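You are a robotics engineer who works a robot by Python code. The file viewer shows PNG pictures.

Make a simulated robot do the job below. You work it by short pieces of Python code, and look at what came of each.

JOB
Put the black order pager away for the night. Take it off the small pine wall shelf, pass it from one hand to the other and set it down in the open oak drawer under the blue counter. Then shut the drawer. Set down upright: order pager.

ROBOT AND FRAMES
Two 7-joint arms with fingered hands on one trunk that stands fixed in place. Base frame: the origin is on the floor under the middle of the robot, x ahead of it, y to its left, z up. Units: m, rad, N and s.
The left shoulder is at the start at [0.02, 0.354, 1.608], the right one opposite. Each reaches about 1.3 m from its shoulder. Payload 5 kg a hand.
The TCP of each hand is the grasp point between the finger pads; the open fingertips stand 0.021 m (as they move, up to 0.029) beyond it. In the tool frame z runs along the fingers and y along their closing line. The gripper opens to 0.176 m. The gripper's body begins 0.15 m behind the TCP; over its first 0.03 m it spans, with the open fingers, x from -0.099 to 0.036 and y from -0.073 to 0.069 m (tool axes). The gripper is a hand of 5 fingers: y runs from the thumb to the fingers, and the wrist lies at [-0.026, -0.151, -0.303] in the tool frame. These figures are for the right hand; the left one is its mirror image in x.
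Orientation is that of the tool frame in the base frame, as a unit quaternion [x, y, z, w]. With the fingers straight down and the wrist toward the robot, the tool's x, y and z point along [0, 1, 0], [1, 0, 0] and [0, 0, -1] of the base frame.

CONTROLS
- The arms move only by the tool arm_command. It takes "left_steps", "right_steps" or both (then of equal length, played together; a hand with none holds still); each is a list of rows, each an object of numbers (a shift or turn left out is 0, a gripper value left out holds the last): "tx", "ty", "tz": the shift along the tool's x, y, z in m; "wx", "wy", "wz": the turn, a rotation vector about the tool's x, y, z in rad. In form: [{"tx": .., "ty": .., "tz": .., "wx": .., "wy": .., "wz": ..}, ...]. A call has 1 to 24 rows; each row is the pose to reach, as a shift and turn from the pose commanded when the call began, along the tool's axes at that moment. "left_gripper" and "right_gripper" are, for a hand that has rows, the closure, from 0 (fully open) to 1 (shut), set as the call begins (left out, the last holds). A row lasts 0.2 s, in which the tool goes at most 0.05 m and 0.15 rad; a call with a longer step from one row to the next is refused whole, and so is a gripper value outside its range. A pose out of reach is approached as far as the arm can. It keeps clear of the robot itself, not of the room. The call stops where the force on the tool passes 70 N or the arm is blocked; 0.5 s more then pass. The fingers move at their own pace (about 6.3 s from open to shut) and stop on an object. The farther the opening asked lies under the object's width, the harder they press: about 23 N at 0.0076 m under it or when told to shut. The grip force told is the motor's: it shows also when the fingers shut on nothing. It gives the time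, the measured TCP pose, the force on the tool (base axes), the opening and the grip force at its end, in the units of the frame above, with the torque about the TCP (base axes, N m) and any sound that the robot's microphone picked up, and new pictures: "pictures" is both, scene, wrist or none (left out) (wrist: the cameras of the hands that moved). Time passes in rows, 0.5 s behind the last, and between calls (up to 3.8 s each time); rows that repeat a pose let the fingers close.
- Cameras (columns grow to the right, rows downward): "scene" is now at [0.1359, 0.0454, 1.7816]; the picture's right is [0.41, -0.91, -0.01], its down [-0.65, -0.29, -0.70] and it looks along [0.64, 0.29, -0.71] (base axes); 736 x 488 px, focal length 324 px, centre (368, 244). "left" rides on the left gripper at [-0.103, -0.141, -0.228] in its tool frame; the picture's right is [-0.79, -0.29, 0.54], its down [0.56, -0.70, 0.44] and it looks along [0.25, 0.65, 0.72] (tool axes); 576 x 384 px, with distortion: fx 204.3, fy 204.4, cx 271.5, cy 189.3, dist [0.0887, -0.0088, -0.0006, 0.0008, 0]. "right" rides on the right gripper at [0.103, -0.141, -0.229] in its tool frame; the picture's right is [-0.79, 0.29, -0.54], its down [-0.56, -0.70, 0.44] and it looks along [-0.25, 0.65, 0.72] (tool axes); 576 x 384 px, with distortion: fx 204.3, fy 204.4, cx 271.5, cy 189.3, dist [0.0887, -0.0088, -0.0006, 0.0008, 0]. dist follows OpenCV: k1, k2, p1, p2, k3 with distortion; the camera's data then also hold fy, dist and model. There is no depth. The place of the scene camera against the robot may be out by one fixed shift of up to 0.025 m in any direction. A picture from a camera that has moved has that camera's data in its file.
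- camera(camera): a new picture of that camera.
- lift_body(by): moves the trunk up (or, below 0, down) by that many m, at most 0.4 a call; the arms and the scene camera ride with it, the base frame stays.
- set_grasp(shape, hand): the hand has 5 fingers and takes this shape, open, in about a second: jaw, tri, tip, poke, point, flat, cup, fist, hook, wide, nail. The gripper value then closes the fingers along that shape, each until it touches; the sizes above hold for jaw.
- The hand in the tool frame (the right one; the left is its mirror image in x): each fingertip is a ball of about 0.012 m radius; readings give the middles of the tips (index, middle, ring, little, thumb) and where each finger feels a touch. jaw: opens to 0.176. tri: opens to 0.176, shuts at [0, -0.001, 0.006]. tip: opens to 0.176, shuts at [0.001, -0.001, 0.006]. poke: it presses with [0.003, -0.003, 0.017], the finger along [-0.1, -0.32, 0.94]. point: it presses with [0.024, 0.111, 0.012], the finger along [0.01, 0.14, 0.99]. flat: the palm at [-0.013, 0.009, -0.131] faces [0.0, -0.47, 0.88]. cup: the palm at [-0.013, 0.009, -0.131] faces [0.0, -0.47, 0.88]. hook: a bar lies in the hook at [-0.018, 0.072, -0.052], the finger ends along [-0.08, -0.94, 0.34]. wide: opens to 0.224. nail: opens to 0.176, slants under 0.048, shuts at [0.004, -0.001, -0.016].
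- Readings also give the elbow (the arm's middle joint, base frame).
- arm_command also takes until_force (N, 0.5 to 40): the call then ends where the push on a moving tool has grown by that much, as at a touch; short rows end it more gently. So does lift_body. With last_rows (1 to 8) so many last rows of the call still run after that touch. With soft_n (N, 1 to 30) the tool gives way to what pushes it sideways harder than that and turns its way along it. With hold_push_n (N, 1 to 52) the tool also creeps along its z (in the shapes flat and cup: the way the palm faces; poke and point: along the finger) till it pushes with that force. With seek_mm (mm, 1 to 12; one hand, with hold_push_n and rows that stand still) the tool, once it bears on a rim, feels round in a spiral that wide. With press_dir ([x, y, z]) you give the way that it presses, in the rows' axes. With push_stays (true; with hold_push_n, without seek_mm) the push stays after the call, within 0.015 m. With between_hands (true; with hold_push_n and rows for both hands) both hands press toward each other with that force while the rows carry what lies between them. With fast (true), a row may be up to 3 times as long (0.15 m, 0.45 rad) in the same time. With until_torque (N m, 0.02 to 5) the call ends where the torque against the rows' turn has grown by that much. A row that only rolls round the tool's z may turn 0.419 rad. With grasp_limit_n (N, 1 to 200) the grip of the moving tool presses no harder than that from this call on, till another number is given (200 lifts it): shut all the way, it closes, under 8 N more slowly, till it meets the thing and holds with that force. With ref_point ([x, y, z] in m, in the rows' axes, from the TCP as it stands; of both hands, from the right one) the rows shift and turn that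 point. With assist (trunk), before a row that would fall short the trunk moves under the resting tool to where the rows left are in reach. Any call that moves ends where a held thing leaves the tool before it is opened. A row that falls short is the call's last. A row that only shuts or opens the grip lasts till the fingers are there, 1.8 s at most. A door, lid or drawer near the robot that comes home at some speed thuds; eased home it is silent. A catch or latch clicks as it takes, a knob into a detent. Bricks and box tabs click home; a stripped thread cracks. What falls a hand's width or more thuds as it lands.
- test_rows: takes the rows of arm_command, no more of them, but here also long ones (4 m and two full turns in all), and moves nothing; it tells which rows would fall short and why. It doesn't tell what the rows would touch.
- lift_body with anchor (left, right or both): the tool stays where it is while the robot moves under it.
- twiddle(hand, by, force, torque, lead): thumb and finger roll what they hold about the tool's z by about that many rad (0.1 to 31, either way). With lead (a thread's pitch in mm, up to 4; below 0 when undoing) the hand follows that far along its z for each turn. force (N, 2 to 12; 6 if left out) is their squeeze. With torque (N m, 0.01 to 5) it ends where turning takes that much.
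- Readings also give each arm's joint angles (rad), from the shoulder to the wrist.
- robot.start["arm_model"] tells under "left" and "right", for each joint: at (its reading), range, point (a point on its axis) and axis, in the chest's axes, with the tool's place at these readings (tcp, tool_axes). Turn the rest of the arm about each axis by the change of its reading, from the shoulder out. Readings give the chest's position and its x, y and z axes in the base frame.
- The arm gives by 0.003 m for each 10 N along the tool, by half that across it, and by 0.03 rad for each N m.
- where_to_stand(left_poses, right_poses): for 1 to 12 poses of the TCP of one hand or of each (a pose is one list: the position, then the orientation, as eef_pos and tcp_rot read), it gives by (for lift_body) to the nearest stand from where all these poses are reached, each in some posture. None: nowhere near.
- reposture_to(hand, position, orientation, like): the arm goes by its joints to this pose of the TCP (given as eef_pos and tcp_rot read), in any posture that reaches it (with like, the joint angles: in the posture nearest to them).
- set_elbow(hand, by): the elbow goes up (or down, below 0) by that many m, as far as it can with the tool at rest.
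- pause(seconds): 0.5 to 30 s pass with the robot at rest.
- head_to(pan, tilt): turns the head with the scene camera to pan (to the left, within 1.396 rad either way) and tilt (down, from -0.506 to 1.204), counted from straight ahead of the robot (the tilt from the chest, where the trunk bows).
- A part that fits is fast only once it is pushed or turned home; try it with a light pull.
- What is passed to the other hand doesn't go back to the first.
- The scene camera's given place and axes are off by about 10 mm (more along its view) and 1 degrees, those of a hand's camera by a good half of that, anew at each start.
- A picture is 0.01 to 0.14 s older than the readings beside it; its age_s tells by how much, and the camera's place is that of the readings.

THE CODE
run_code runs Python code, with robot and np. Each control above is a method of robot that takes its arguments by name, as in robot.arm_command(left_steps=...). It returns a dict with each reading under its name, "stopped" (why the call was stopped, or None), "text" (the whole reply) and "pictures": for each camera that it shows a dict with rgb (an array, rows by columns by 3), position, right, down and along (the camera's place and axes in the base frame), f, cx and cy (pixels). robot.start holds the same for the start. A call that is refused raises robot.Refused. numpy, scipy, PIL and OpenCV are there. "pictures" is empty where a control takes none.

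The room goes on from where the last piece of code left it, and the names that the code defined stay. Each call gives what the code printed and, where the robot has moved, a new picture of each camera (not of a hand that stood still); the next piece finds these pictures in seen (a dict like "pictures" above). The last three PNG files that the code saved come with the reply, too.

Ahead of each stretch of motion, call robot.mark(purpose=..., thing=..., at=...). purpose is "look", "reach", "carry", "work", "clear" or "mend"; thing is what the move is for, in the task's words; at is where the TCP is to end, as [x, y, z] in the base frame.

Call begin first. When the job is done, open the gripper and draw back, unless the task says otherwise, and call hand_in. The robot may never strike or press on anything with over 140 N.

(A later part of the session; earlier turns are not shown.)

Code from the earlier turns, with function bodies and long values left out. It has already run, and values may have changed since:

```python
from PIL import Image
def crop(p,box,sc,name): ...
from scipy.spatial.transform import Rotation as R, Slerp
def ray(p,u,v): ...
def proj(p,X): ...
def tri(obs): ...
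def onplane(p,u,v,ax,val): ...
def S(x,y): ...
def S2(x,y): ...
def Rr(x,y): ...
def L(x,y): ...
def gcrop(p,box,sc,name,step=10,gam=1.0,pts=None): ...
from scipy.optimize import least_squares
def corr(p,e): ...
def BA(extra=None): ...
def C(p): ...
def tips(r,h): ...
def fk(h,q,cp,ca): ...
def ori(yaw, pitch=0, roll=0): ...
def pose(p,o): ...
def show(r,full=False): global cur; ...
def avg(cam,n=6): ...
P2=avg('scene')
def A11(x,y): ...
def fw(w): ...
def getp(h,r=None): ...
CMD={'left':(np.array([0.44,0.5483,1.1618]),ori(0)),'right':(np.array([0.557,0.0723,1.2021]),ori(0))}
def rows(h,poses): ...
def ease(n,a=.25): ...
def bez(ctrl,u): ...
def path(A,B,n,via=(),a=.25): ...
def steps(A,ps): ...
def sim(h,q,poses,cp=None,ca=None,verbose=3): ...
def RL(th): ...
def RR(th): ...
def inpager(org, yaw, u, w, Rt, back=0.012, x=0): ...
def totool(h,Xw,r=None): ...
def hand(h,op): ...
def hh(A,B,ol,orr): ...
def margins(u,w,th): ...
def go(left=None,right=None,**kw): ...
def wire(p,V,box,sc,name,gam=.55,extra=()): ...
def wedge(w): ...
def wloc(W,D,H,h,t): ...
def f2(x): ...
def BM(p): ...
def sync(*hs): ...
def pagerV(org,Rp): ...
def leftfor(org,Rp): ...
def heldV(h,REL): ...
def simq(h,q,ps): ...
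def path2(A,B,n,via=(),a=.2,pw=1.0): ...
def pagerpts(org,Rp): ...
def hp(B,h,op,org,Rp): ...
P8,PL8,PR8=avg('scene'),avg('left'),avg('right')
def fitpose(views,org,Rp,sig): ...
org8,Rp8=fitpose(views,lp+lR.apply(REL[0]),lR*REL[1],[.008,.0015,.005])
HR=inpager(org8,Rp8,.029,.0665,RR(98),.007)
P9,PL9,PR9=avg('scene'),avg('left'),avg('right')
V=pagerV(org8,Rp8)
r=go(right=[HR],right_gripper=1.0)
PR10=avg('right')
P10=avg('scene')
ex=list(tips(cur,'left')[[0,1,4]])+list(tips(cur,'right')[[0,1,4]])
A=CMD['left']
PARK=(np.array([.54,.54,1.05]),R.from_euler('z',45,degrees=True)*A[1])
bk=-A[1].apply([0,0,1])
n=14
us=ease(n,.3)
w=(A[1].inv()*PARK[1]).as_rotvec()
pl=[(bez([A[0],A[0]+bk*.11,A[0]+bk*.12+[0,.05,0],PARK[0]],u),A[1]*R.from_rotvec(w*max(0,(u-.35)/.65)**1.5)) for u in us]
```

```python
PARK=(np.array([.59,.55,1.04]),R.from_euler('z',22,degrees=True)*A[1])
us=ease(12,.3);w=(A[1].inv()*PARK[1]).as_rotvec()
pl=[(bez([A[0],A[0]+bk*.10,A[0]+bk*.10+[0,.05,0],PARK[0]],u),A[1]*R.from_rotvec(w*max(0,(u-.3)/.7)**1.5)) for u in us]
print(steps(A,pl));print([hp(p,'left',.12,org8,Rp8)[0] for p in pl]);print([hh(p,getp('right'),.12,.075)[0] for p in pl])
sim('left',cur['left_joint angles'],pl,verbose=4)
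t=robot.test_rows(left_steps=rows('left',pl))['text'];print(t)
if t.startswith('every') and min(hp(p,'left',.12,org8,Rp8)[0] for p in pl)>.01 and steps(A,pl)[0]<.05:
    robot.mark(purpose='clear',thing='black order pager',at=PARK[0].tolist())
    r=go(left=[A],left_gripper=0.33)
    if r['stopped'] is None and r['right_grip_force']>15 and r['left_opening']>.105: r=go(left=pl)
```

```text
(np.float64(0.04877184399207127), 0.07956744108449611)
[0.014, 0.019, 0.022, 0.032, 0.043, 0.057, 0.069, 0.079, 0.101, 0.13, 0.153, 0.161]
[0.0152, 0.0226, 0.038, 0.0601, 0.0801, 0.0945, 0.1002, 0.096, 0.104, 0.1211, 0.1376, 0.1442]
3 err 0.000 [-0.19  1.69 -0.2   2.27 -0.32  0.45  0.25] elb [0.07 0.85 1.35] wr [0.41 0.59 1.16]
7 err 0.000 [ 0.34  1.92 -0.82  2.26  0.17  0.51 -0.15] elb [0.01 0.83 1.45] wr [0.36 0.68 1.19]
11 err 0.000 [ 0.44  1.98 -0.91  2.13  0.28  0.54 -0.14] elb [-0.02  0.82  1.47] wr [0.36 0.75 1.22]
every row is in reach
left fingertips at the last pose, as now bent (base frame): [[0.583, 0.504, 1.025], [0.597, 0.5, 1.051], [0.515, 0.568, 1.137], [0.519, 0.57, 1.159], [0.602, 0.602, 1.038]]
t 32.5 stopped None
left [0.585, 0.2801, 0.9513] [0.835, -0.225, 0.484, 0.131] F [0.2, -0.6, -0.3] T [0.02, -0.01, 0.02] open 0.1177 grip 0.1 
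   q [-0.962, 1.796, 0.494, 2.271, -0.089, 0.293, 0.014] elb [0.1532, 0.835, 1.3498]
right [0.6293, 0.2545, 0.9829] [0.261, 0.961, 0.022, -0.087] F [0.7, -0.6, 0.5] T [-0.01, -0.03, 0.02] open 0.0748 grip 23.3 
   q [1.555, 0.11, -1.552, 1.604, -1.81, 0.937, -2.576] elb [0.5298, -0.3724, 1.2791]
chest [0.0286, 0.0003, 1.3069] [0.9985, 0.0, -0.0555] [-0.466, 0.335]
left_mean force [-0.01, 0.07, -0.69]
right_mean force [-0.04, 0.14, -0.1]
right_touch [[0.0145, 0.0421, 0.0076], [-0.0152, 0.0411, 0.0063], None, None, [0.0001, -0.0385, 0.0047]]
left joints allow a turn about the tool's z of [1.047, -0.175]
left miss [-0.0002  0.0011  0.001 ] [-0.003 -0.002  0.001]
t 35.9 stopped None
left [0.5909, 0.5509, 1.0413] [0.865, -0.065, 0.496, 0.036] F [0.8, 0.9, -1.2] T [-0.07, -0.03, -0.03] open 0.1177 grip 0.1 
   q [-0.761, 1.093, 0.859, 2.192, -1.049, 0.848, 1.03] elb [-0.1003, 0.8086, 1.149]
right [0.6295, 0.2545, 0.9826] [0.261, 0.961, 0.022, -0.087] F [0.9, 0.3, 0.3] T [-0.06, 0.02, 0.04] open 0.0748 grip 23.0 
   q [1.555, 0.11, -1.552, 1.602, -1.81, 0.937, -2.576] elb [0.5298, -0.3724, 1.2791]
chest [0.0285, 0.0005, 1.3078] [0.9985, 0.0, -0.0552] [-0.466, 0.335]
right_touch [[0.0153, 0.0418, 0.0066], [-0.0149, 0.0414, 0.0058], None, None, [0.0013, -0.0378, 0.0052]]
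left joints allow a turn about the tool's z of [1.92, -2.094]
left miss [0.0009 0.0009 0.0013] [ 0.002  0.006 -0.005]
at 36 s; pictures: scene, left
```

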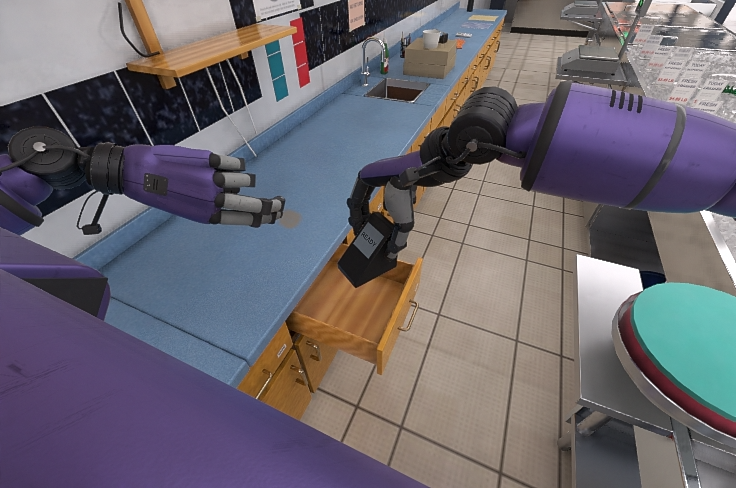

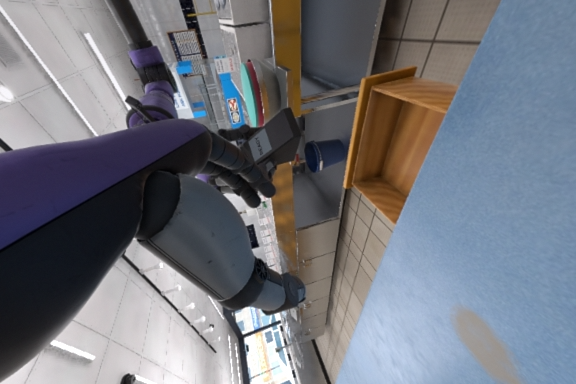

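```python
P11,PL11,PR11=avg('scene'),avg('left'),avg('right');R11=cur
V=pagerV(org8,Rp8)
wire(C(P11),V,(280,195,440,385),6,'a.png',gam=.6)
wire(PR11,V,(150,170,330,335),6,'b.png',gam=.6)
gcrop(PL8,(385,105,576,384),4,'c.png',gam=.8)
```

```text
at 36 s; pictures: a.png, b.png, c.png
```

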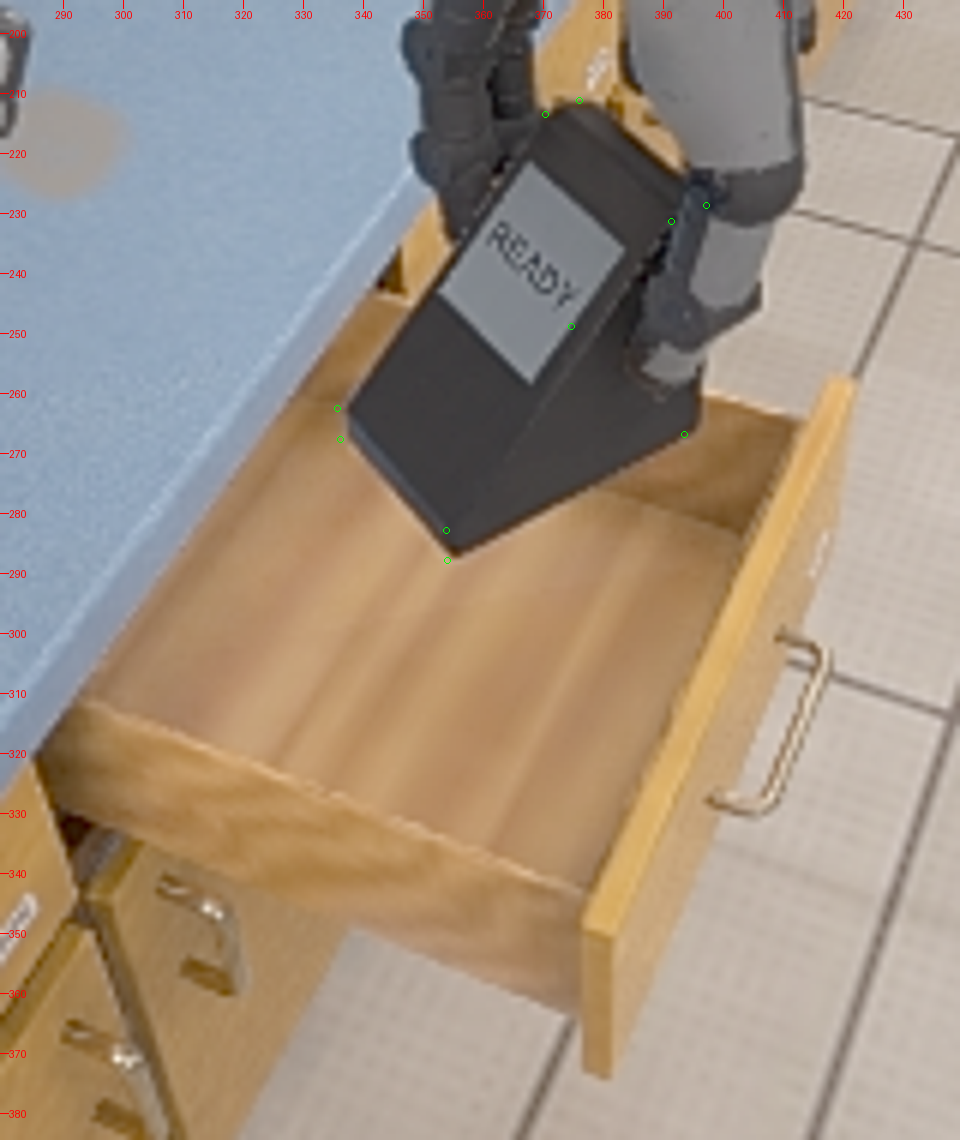

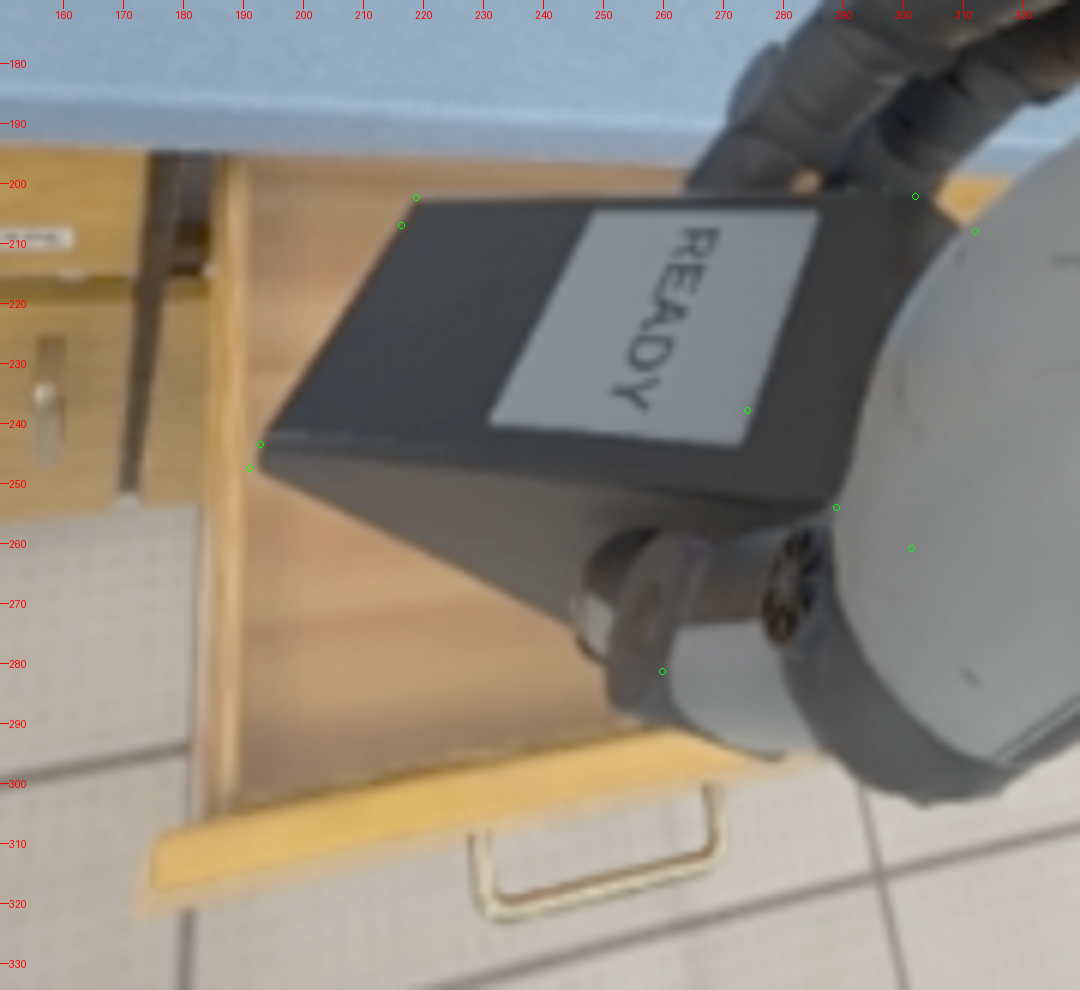

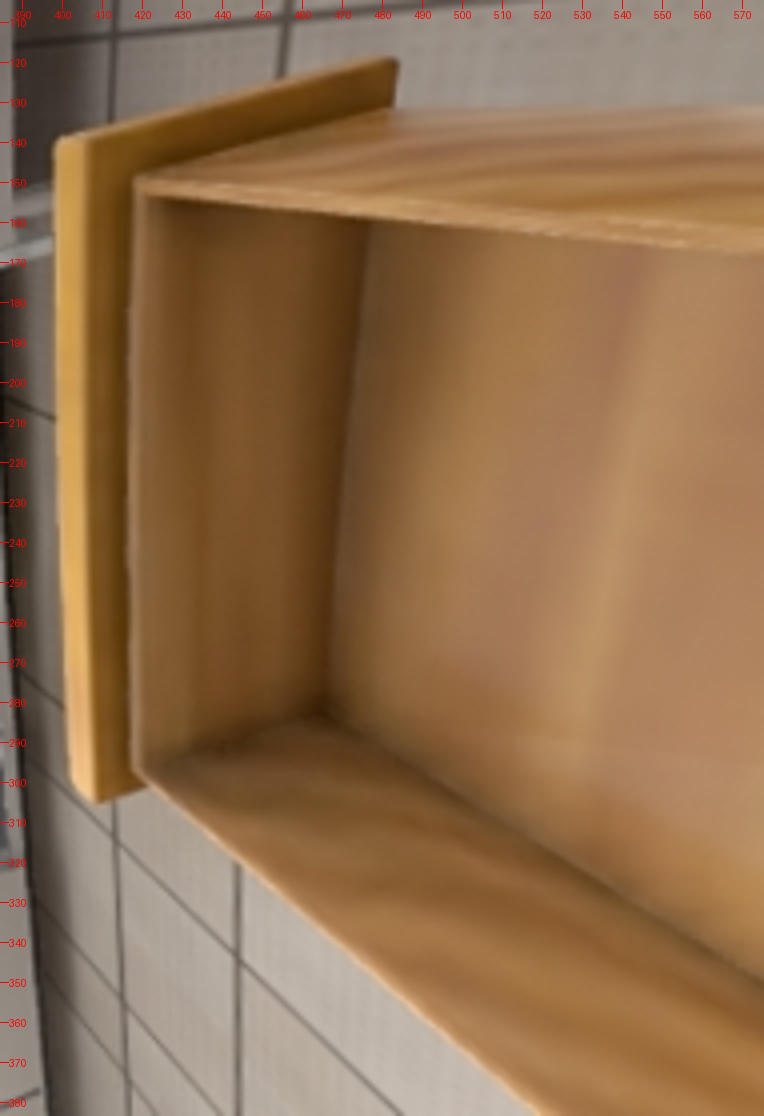

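```python
wire(PL11,V,(220,90,330,190),9,'a.png',gam=.6)
gcrop(PL11,(330,55,470,235),6,'b.png',gam=.8)
```

```text
at 36 s; pictures: a.png, b.png
```

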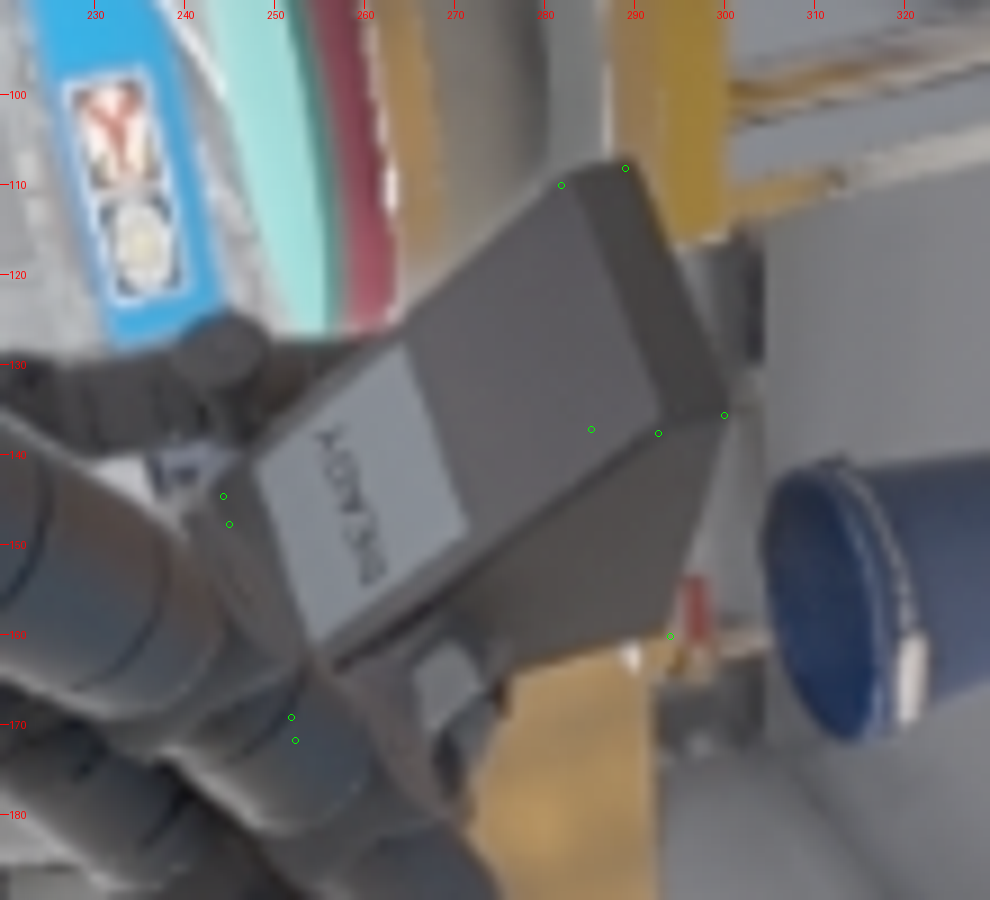

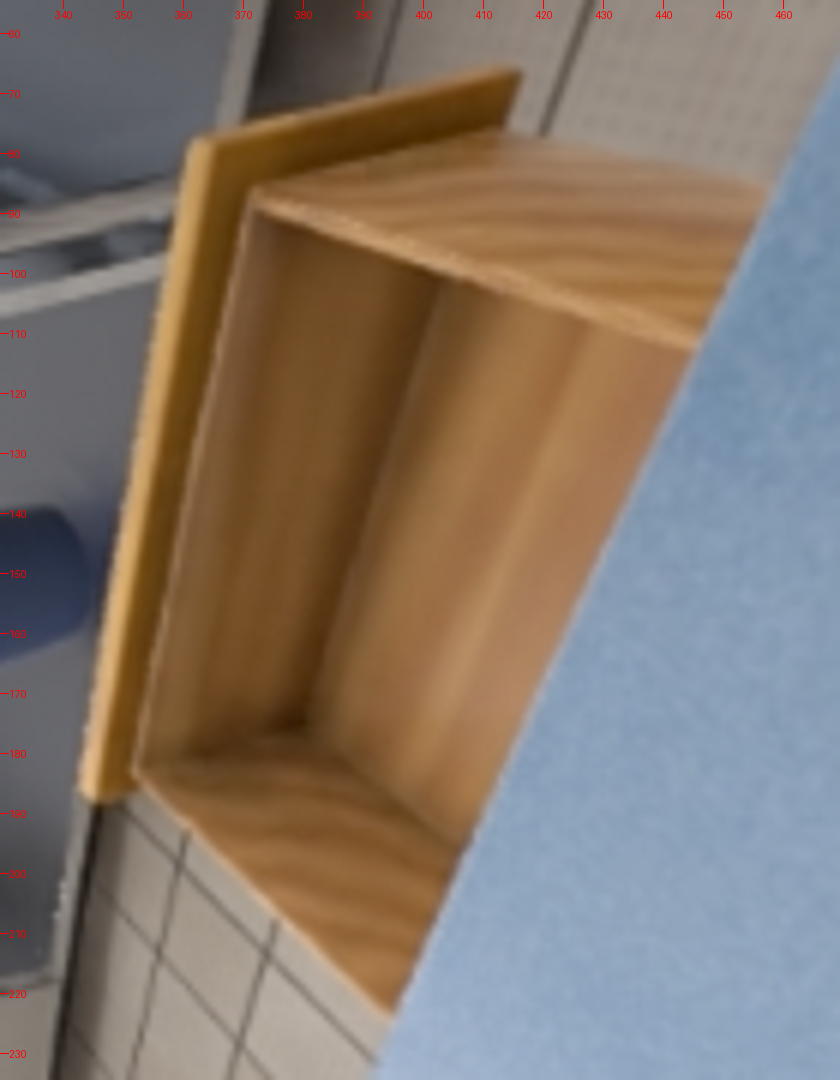

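```python
def dmodel(d):
    xc,a,b,t,yi,tf,zt,zb,zbt,zbb,zf=d
    return dict(itn=(xc-a,yi,zt),itf=(xc+a,yi,zt),ibn=(xc-a,yi,zb),otn=(xc-a,yi-tf,zt),otf=(xc+a,yi-tf,zt),obn=(xc-a,yi-tf,zb),
      btn=(xc-b,yi,zbt),btf=(xc+b,yi,zbt),bbn=(xc-b,yi,zbb),bin=(xc-b+t,yi+t,zbt),fl=(xc+b-t,yi+t,zf))
DV=[(PL8,[('itn',405,138),('itf',408.5,305.5),('ibn',484.5,118.5),('otn',398,139.3),('btn',417.5,148.3),('bbn',479,132),('fl',466,282),('bin',421.5,153.5),('btf',417.5,297),('fl',477.5,160,0),('fl',469,230,0),('fl',575,352,1),('btf',517,383,1),('btn',575,163,1),('bin',575,167.5,1)]),
 (PL11,[('itn',364.5,77.5),('itf',346,188.3),('ibn',416.7,66),('btn',371.5,85.7),('fl',380.5,175.5),('btf',351.3,183),('fl',403,101,0),('fl',406.5,196.5,1),('btf',394.5,224.5,1)]),
 (C(P11),[('itn',376.3,349),('otn',381.7,350.5),('itf',418,256.7),('otf',422.7,258),('obn',381.3,374.5),('btn',376,343.7,1),('btn',294,311.5,1),('bbn',376,364.3,1),('fl',403,283.3,1),('fl',380,276,1),('btf',413,264,1)]),
 (PR11,[('otn',174.7,318.5),('itn',176.2,308.7),('otn',280,298.5,0),('bin',190.3,200,1),('bin',189.3,300,1)]),
 (C(P2),[('fl',455,421,1),('fl',545,487.5,1),('itf',569,458.5),('otf',575.3,462),('btf',471,404,1),('btf',560,466,1)])]
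def fd(x):
    M=dmodel(x[:11]);res=[]
    for i,(p,ob) in enumerate(DV):
        e=x[11+6*i:17+6*i];res+=[e[:3]/.004,e[3:]/.007];q=corr(p,np.r_[e,0,0,0])
        for o_ in ob:
            if len(o_)==3: res.append((proj(q,np.array(M[o_[0]]))[0]-o_[1:])/.7)
            else:
                c_,d_=ray(q,o_[1],o_[2]);n_=np.cross(d_,np.eye(3)[o_[3]]);n_/=np.linalg.norm(n_);v=np.array(M[o_[0]])-c_
                res.append([n_@v/np.linalg.norm(v)*p['f']/.7])
    return np.concatenate(res)
o=least_squares(fd,np.r_[.712,.18,.16,.01,.21,.018,.69,.54,.667,.56,.57,np.zeros(6*len(DV))],loss='soft_l1')
print(o.cost,dict(zip('xc a b t yi tf zt zb zbt zbb zf'.split(),o.x[:11].round(4))));print(o.x[11:].reshape(-1,6));DM=o.x.copy()
views=[(C(P11),dict(tl=(372.5,212),blt=(378.3,210.8),flt=(337.3,262.3),flb=(337.3,267.3),frb=(355.3,287.7),brb=(396.3,266))),
 (PR11,dict(tl=(301.5,200.8),flt=(218.7,202.7),frt=(193.3,243.5),frb=(191.7,247.7),tr=(287.5,254))),
 (PL11,dict(frt=(282.3,108.7),frb=(289.7,106.7),flb=(300.7,135.3),flt=(293,137.3),blb=(293.8,160)))]
org9,Rp9=fitpose(views,org8,Rp8,[.008,.002,.004]);print(org9,Rp9.as_euler('ZXY',degrees=True))
q=corr(PR11,np.r_[DM[29:35],0,0,0]);q2=corr(C(P11),np.r_[DM[23:29],0,0,0])
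print('counter lower edge',onplane(q,160,194,1,.478),onplane(q2,286,319,1,.478),onplane(q2,343,241,1,.478),'top',onplane(q,160,185.3,1,.48),onplane(q2,286,307,1,.48))
```

```text
16.744209882702236 {'xc': np.float64(0.7091), 'a': np.float64(0.1836), 'b': np.float64(0.1635), 't': np.float64(0.0074), 'yi': np.float64(0.215), 'tf': np.float64(0.0162), 'zt': np.float64(0.6908), 'zb': np.float64(0.5485), 'zbt': np.float64(0.6692), 'zbb': np.float64(0.5555), 'zf': np.float64(0.5624)}
[[ 0.001   0.002   0.0035 -0.0016 -0.008  -0.0014]
 [ 0.0002  0.0009  0.0015 -0.0006 -0.0027 -0.0007]
 [-0.0022  0.0006 -0.0015 -0.0002 -0.0044 -0.0015]
 [-0.0017 -0.0004 -0.0006  0.0011 -0.0025  0.0004]
 [-0.0008 -0.0004  0.     -0.0018 -0.0062 -0.0008]]
fit 4.5114912890363215 d(pager axes) [ 0.0002 -0.0001  0.0017] [ 0.0189  0.0087 -0.0036] [ 0.0012  0.0058 -0.0053 -0.0006 -0.0001  0.0002  0.0021 -0.0011  0.0005]
[0.6511 0.2404 0.9095] [-120.8689   -1.1696    0.3014]
counter lower edge [0.4771 0.478  0.7076] [0.4982 0.478  0.7089] [0.8481 0.478  0.7064] top [0.4773 0.48   0.7451] [0.5135 0.48   0.7452]
at 36 s; pictures: none, as the robot has not moved
```

```python
sync('right');rp,rR=CMD['right']
RELR=(rR.inv().apply(org9-rp),rR.inv()*Rp9)
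def rightfor(org,Rp):
    Rt=Rp*RELR[1].inv();return np.array(org)-Rt.apply(RELR[0]),Rt
def boxd(P,lo,hi):
    d=np.maximum(np.array(lo)-P,P-np.array(hi));return np.linalg.norm(np.maximum(d,0),axis=1)+np.minimum(d.max(1),0)
def BOXES(dy=0): return dict(counter=((-1,.476,.707),(3,1.1,.746)),cab=((-1,.492,0),(.52,1.1,.707)),cab2=((.9,.492,0),(3,1.1,.707)),front=((.525,.198+dy,.547),(.894,.223+dy,.692)),near=((.545,.2+dy,.555),(.554,.8,.67)),far=((.864,.2+dy,.555),(.873,.8,.67)),handle=((.652,.16+dy,.618),(.766,.2+dy,.632)),table=((.5,-.45,.7),(1.05,-.25,.742)))
def env(B,op,dy=0,skip=()):
    b,rb,nb=hand('right',op);b=B[0]+B[1].apply(b);out=[]
    for k,(lo,hi) in BOXES(dy).items():
        if k in skip: continue
        d=boxd(b,lo,hi)-rb;out.append((round(float(d.min()),3),k,nb[d.argmin()]))
    return min(out)
Rd=R.from_euler('z',-132,degrees=True);OD=np.array([.722,.318,.563])
D1=rightfor(OD+[0,0,.02],Rd)
pr=path(CMD['right'],D1,18,via=[D1[0]+[0,0,.27]],a=.3)
print(steps(CMD['right'],pr),D1[0]);print([env(p,.075) for p in pr[6::2]],env(rightfor(OD,Rd),.12))
pc=min(boxd(pagerpts(p[0]+p[1].apply(RELR[0]),p[1]*RELR[1]),lo,hi).min() for p in pr for lo,hi in BOXES().values());print(pc,min(hh(getp('left'),p,.12,.075) for p in pr))
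sim('right',cur['right_joint angles'],pr,verbose=6)
t=robot.test_rows(right_steps=rows('right',pr))['text'];print(t)
if t.startswith('every') and pc>.03:
    robot.mark(purpose='carry',thing='black order pager',at=rightfor(OD,Rd)[0].tolist())
    r=go(right=pr)
```

```text
(np.float64(0.03545527977521102), 0.015468210060005327) [0.7027 0.3373 0.6556]
[(0.19, 'counter', 'i2'), (0.145, 'counter', 'i2'), (0.101, 'counter', 'i2'), (0.071, 'front', 't2'), (0.06, 'front', 't1'), (0.052, 'front', 'l2')] (0.04, 'front', 't0')
0.05433294680188107 (0.1358, 'm2', 'i0')
5 err 0.000 [ 1.54  0.04 -1.63  1.44 -1.78  0.86 -2.61] elb [ 0.52 -0.34  1.27] wr [0.64 0.11 1.24]
11 err 0.000 [ 1.41 -0.1  -1.77  1.19 -1.89  0.69 -2.56] elb [ 0.51 -0.27  1.2 ] wr [0.65 0.15 1.09]
17 err 0.000 [ 1.26 -0.18 -1.86  0.98 -1.96  0.56 -2.54] elb [ 0.48 -0.23  1.13] wr [0.65 0.16 0.96]
every row is in reach
right fingertips at the last pose, as now bent (base frame): [[0.724, 0.384, 0.65], [0.747, 0.364, 0.647], [0.744, 0.29, 0.762], [0.759, 0.274, 0.767], [0.668, 0.3, 0.651]]
t 40.6 stopped None
left [0.5894, 0.5518, 1.0423] [0.864, -0.062, 0.499, 0.033] F [1.1, -0.6, -0.1] T [-0.04, 0.0, 0.04] open 0.1177 grip 0.0 
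   q [-0.764, 1.087, 0.864, 2.199, -1.056, 0.843, 1.033] elb [-0.107, 0.8097, 1.1447]
right [0.7027, 0.3353, 0.6563] [0.352, 0.933, 0.022, -0.075] F [0.6, 0.5, 0.2] T [-0.04, -0.08, -0.01] open 0.0747 grip 22.6 
   q [1.178, -0.185, -1.709, 0.972, -2.096, 0.656, -2.595] elb [0.4666, -0.2254, 1.0973]
chest [0.0284, 0.0004, 1.3069] [0.9985, 0.0, -0.0554] [-0.466, 0.335]
right_touch [[0.015, 0.0423, 0.0071], [-0.0156, 0.0415, 0.0064], None, None, [0.0, -0.0377, 0.0051]]
right joints allow a turn about the tool's z of [0.873, 0.0]
right miss [ 0.     -0.002   0.0007] [-0.005 -0.     0.004]
at 41 s; pictures: scene, right
```

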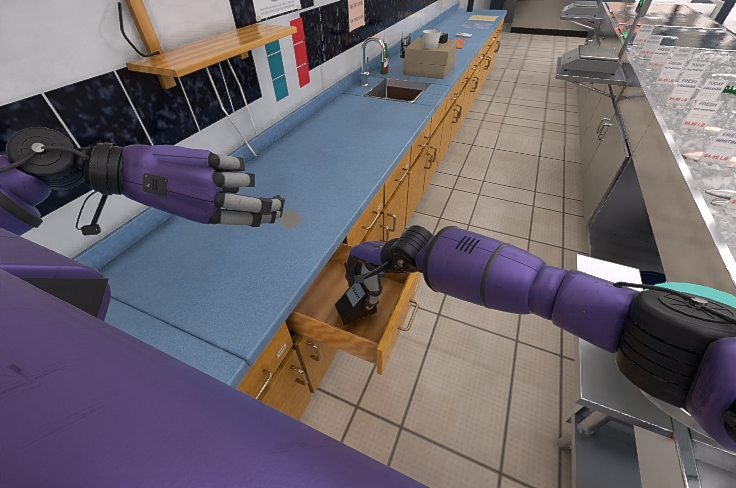

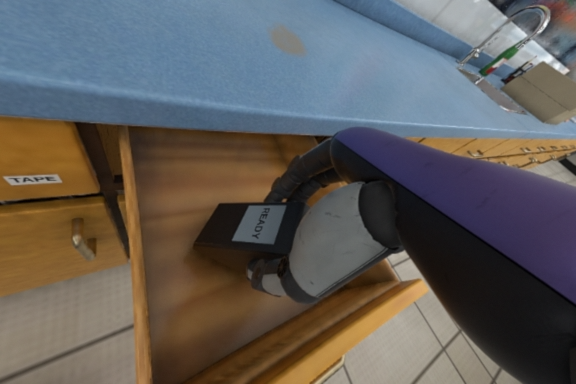

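```python
P12,PL12,PR12=avg('scene'),avg('left'),avg('right');R12=cur
M=dmodel(DM[:11]);V=heldV('right',RELR)
ex=[np.array(M['bin'])+[0,y,0] for y in (0.03,.1,.2,.3)]+[np.array(M['fl'])-[x,0,0] for x in (0,.1,.2,.26)]+[M['itf'],M['otf'],M['btf']]
wire(PR12,V,(0,90,440,384),3,'a.png',gam=.6,extra=ex)
wire(PL12,V,(330,55,470,235),6,'b.png',gam=.6,extra=list(M.values()))
gcrop(P12,(240,295,350,400),9,'c.png',gam=.7)
```

```text
at 41 s; pictures: a.png, b.png, c.png
```

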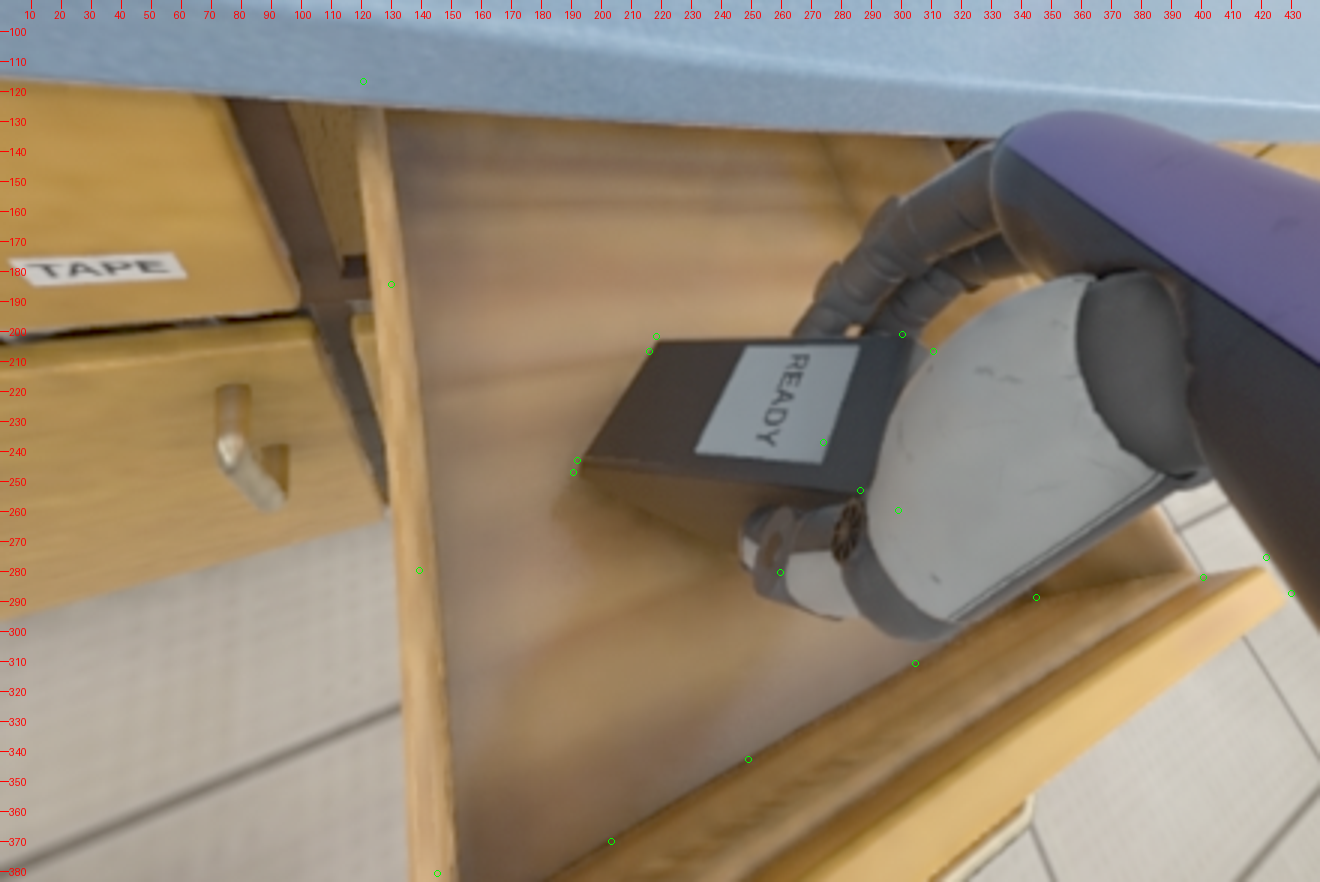

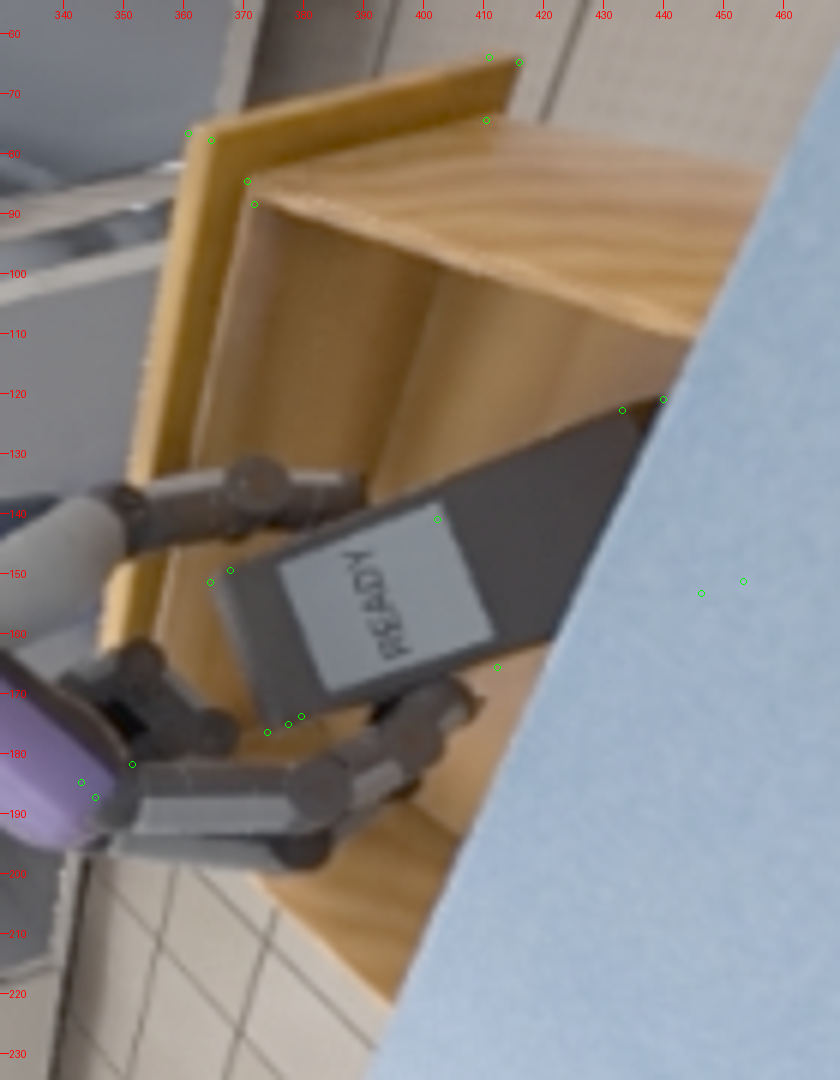

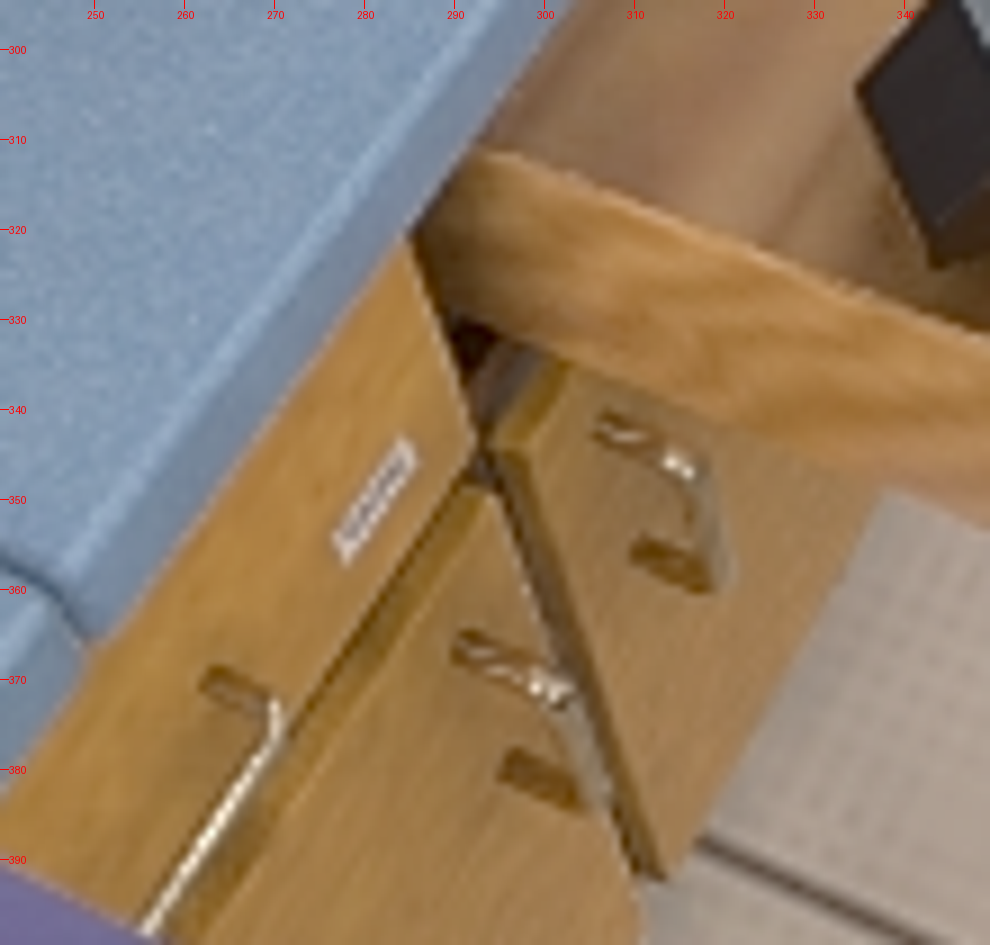

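```python
DV.append((PR12,[('bin',128,127,1),('bin',152,383,1),('btn',118,126,1),('btn',135.5,383,1),('fl',178,383,0),('fl',320,298,0),('fl',272,134,1),('fl',287,165,1),('itf',420,278),('btf',397.5,279.5),('btf',312,136,1),('itf',245,383,0),('otf',303,383,0)]))
o=least_squares(fd,np.r_[DM,np.zeros(6)],loss='soft_l1')
print(o.cost,dict(zip('xc a b t yi tf zt zb zbt zbb zf'.split(),o.x[:11].round(4).tolist())));print(o.x[11:].reshape(-1,6));DM=o.x.copy()
q12=corr(PR12,np.r_[DM[-6:],0,0,0]);q11=corr(PR11,np.r_[DM[29:35],0,0,0]);s12=corr(C(P12),np.r_[DM[23:29],0,0,0])
def tohand(Xw): return PR12['position']+BM(PR12)@BM(q12).T@(np.array(Xw)-q12['position'])
print('floor as the right arm sees it',tohand([.70,.34,DM[10]]))
print({k:v for k,v in heldV('right',RELR).items() if k.endswith('b')})
for a,b in (((55.5,173.3),(284.3,342.7)),((62,182),(286,345.8)),((2.5,175.5),(276.2,354.3)),((9.5,184.7),(278,357.7)),((99.5,191),(293,344.3))):
    Xw,e=tri([(q12,*a),(s12,*b)]);print(Xw,e,tohand(Xw))
print(tri([(q12,58.7,177.6),(s12,285.1,344.2),(q11,161.7,209.2)]))
print('neighbour front bottom edge',[onplane(q12,*u,2,DM[7]) for u in ((2,202),(97,192.5))],onplane(s12,275,372,2,DM[7]))
print('far neighbour',onplane(C(P2),484.5,413.5,2,DM[7]),onplane(C(P2),520,376,2,DM[7]))
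```

```text
31.22939741091128 {'xc': 0.7102, 'a': 0.1837, 'b': 0.1638, 't': 0.0085, 'yi': 0.2155, 'tf': 0.0166, 'zt': 0.689, 'zb': 0.5461, 'zbt': 0.667, 'zbb': 0.5531, 'zf': 0.562}
[[ 0.0027  0.0029  0.0027 -0.0011 -0.0082 -0.0014]
 [ 0.0011  0.0011  0.0014 -0.001  -0.0018  0.0004]
 [-0.0022  0.0006 -0.0013 -0.0004 -0.0044 -0.0018]
 [-0.0012 -0.0005 -0.0006  0.0011 -0.0013  0.0005]
 [-0.0009 -0.0003  0.     -0.0017 -0.0061 -0.0005]
 [ 0.0001  0.0003 -0.0032 -0.0001 -0.0021 -0.0048]]
floor as the right arm sees it [0.7019 0.3417 0.5599]
{'blb': array([0.7475, 0.3442, 0.5837]), 'flb': array([0.6625, 0.4202, 0.5833]), 'brb': array([0.6967, 0.2873, 0.5839]), 'frb': array([0.6116, 0.3633, 0.5836])}
[0.4779 0.4944 0.5959] [0.0023, 0.0023] [0.4805 0.497  0.5941]
[0.4788 0.4933 0.577 ] [0.0021, 0.0021] [0.4814 0.4959 0.5753]
[0.438  0.4959 0.5932] [0.0024, 0.0024] [0.4406 0.4987 0.5914]
[0.4372 0.4937 0.5762] [0.0019, 0.0019] [0.4399 0.4965 0.5745]
[0.5082 0.4972 0.5374] [0.0003, 0.0003] [0.5108 0.4998 0.5356]
(array([0.4792, 0.4956, 0.5859]), [0.0035, 0.001, 0.0025])
neighbour front bottom edge [array([0.4223, 0.4865, 0.5461]), array([0.5065, 0.4892, 0.5461])] [0.407  0.4923 0.5461]
far neighbour [0.9882 0.4902 0.5461] [1.2595 0.4885 0.5461]
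at 41 s; pictures: none, as the robot has not moved
```

```python
sync('right');A=CMD['right']
pr=[(A[0]-[0,0,d],A[1]) for d in (.005,.010,.014,.018,.021,.023,.0245)]
r=go(right=pr,until_force=4);print(r['text'])
P13,PL13,PR13=avg('scene'),avg('left'),avg('right')
def side(ps,box,sc,name,gam=.6):
    ims=[]
    for p in ps: gcrop(p,box,sc,'/tmp/t.png',gam=gam);ims.append(np.array(Image.open('/tmp/t.png')))
    Image.fromarray(np.hstack(ims)).save(name)
side([PR12,PR13],(165,180,325,310),5,'a.png');side([P12,P13],(320,265,400,345),9,'b.png')
```

```text
t 43.0 stopped stopped in row 7 (right hand): the force on the tool changed by as much as was asked; the commanded pose now lies on the row's line, as far along as the tool got
left [0.591, 0.553, 1.043] [0.864, -0.062, 0.499, 0.033] F [-0.1, 0.7, -0.2] T [-0.02, -0.01, 0.03] open 0.1177 grip 0.1 
   q [-0.763, 1.087, 0.864, 2.197, -1.054, 0.845, 1.031] elb [-0.107, 0.8097, 1.1447]
right [0.7031, 0.3351, 0.6338] [0.352, 0.932, 0.025, -0.076] F [0.0, -0.3, -0.2] T [0.04, -0.06, -0.02] open 0.075 grip 23.0 
   q [1.152, -0.195, -1.719, 0.929, -2.094, 0.618, -2.618] elb [0.459, -0.2213, 1.0875]
chest [0.0283, 0.0003, 1.3069] [0.9985, 0.0, -0.0553] [-0.466, 0.335]
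right_touch [[0.0141, 0.042, 0.0075], [-0.016, 0.0408, 0.0062], None, None, [-0.0001, -0.038, 0.0046]]
right joints allow a turn about the tool's z of [0.698, 0.0]
stopped in row 7 (right hand) the force on the tool changed by as much as was asked; the commanded pose now lies on the row's line, as far along as the tool got
right miss [ 0.0004 -0.0002  0.002 ] [ 0.006 -0.    -0.001]
time: 43.0
left_eef_pos: [0.591, 0.553, 1.043]
left_tcp_rot: [0.864, -0.062, 0.499, 0.033]
left_wrist_force: [-0.1, 0.7, -0.2]
left_torque: [-0.02, -0.01, 0.03]
left_opening: 0.1177
left_grip_force: 0.1
left_shape: tri
left_fingertips: [[-0.0161, 0.0712, 0.0067], [0.0153, 0.0705, 0.0068], [0.0431, -0.013, -0.097], [0.0632, -0.0158, -0.1088], [-0.0001, -0.0728, 0.0047]]
left_joint angles: [-0.763, 1.087, 0.864, 2.197, -1.054, 0.845, 1.031]
left_elbow: [-0.107, 0.8097, 1.1447]
right_eef_pos: [0.7031, 0.3351, 0.6338]
right_tcp_rot: [0.352, 0.932, 0.025, -0.076]
right_wrist_force: [0.0, -0.3, -0.2]
right_torque: [0.04, -0.06, -0.02]
right_opening: 0.075
right_grip_force: 23.0
right_shape: tri
right_fingertips: [[0.015, 0.051, 0.0072], [-0.0166, 0.0508, 0.0061], [-0.0434, -0.0076, -0.1156], [-0.065, -0.0086, -0.1235], [0.0003, -0.049, 0.0047]]
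right_touch: [[0.0141, 0.042, 0.0075], [-0.016, 0.0408, 0.0062], -, -, [-0.0001, -0.038, 0.0046]]
right_joint angles: [1.152, -0.195, -1.719, 0.929, -2.094, 0.618, -2.618]
right_elbow: [0.459, -0.2213, 1.0875]
right joints allow a turn about the tool's z of: [0.698, 0.0]
trunk travel left (down, up): [-0.466, 0.335]
chest position: [0.0283, 0.0003, 1.3069]
chest axes: [[0.9985, 0.0, -0.0553], [0.0, 1.0, -0.0002], [0.0553, 0.0002, 0.9985]]
head pan, tilt: [0.422, 0.75]
stopped in row 7 (right hand): the force on the tool changed by as much as was asked; the commanded pose now lies on the row's line, as far along as the tool got
at 43 s; pictures: scene, right, a.png, t.png, b.png
```

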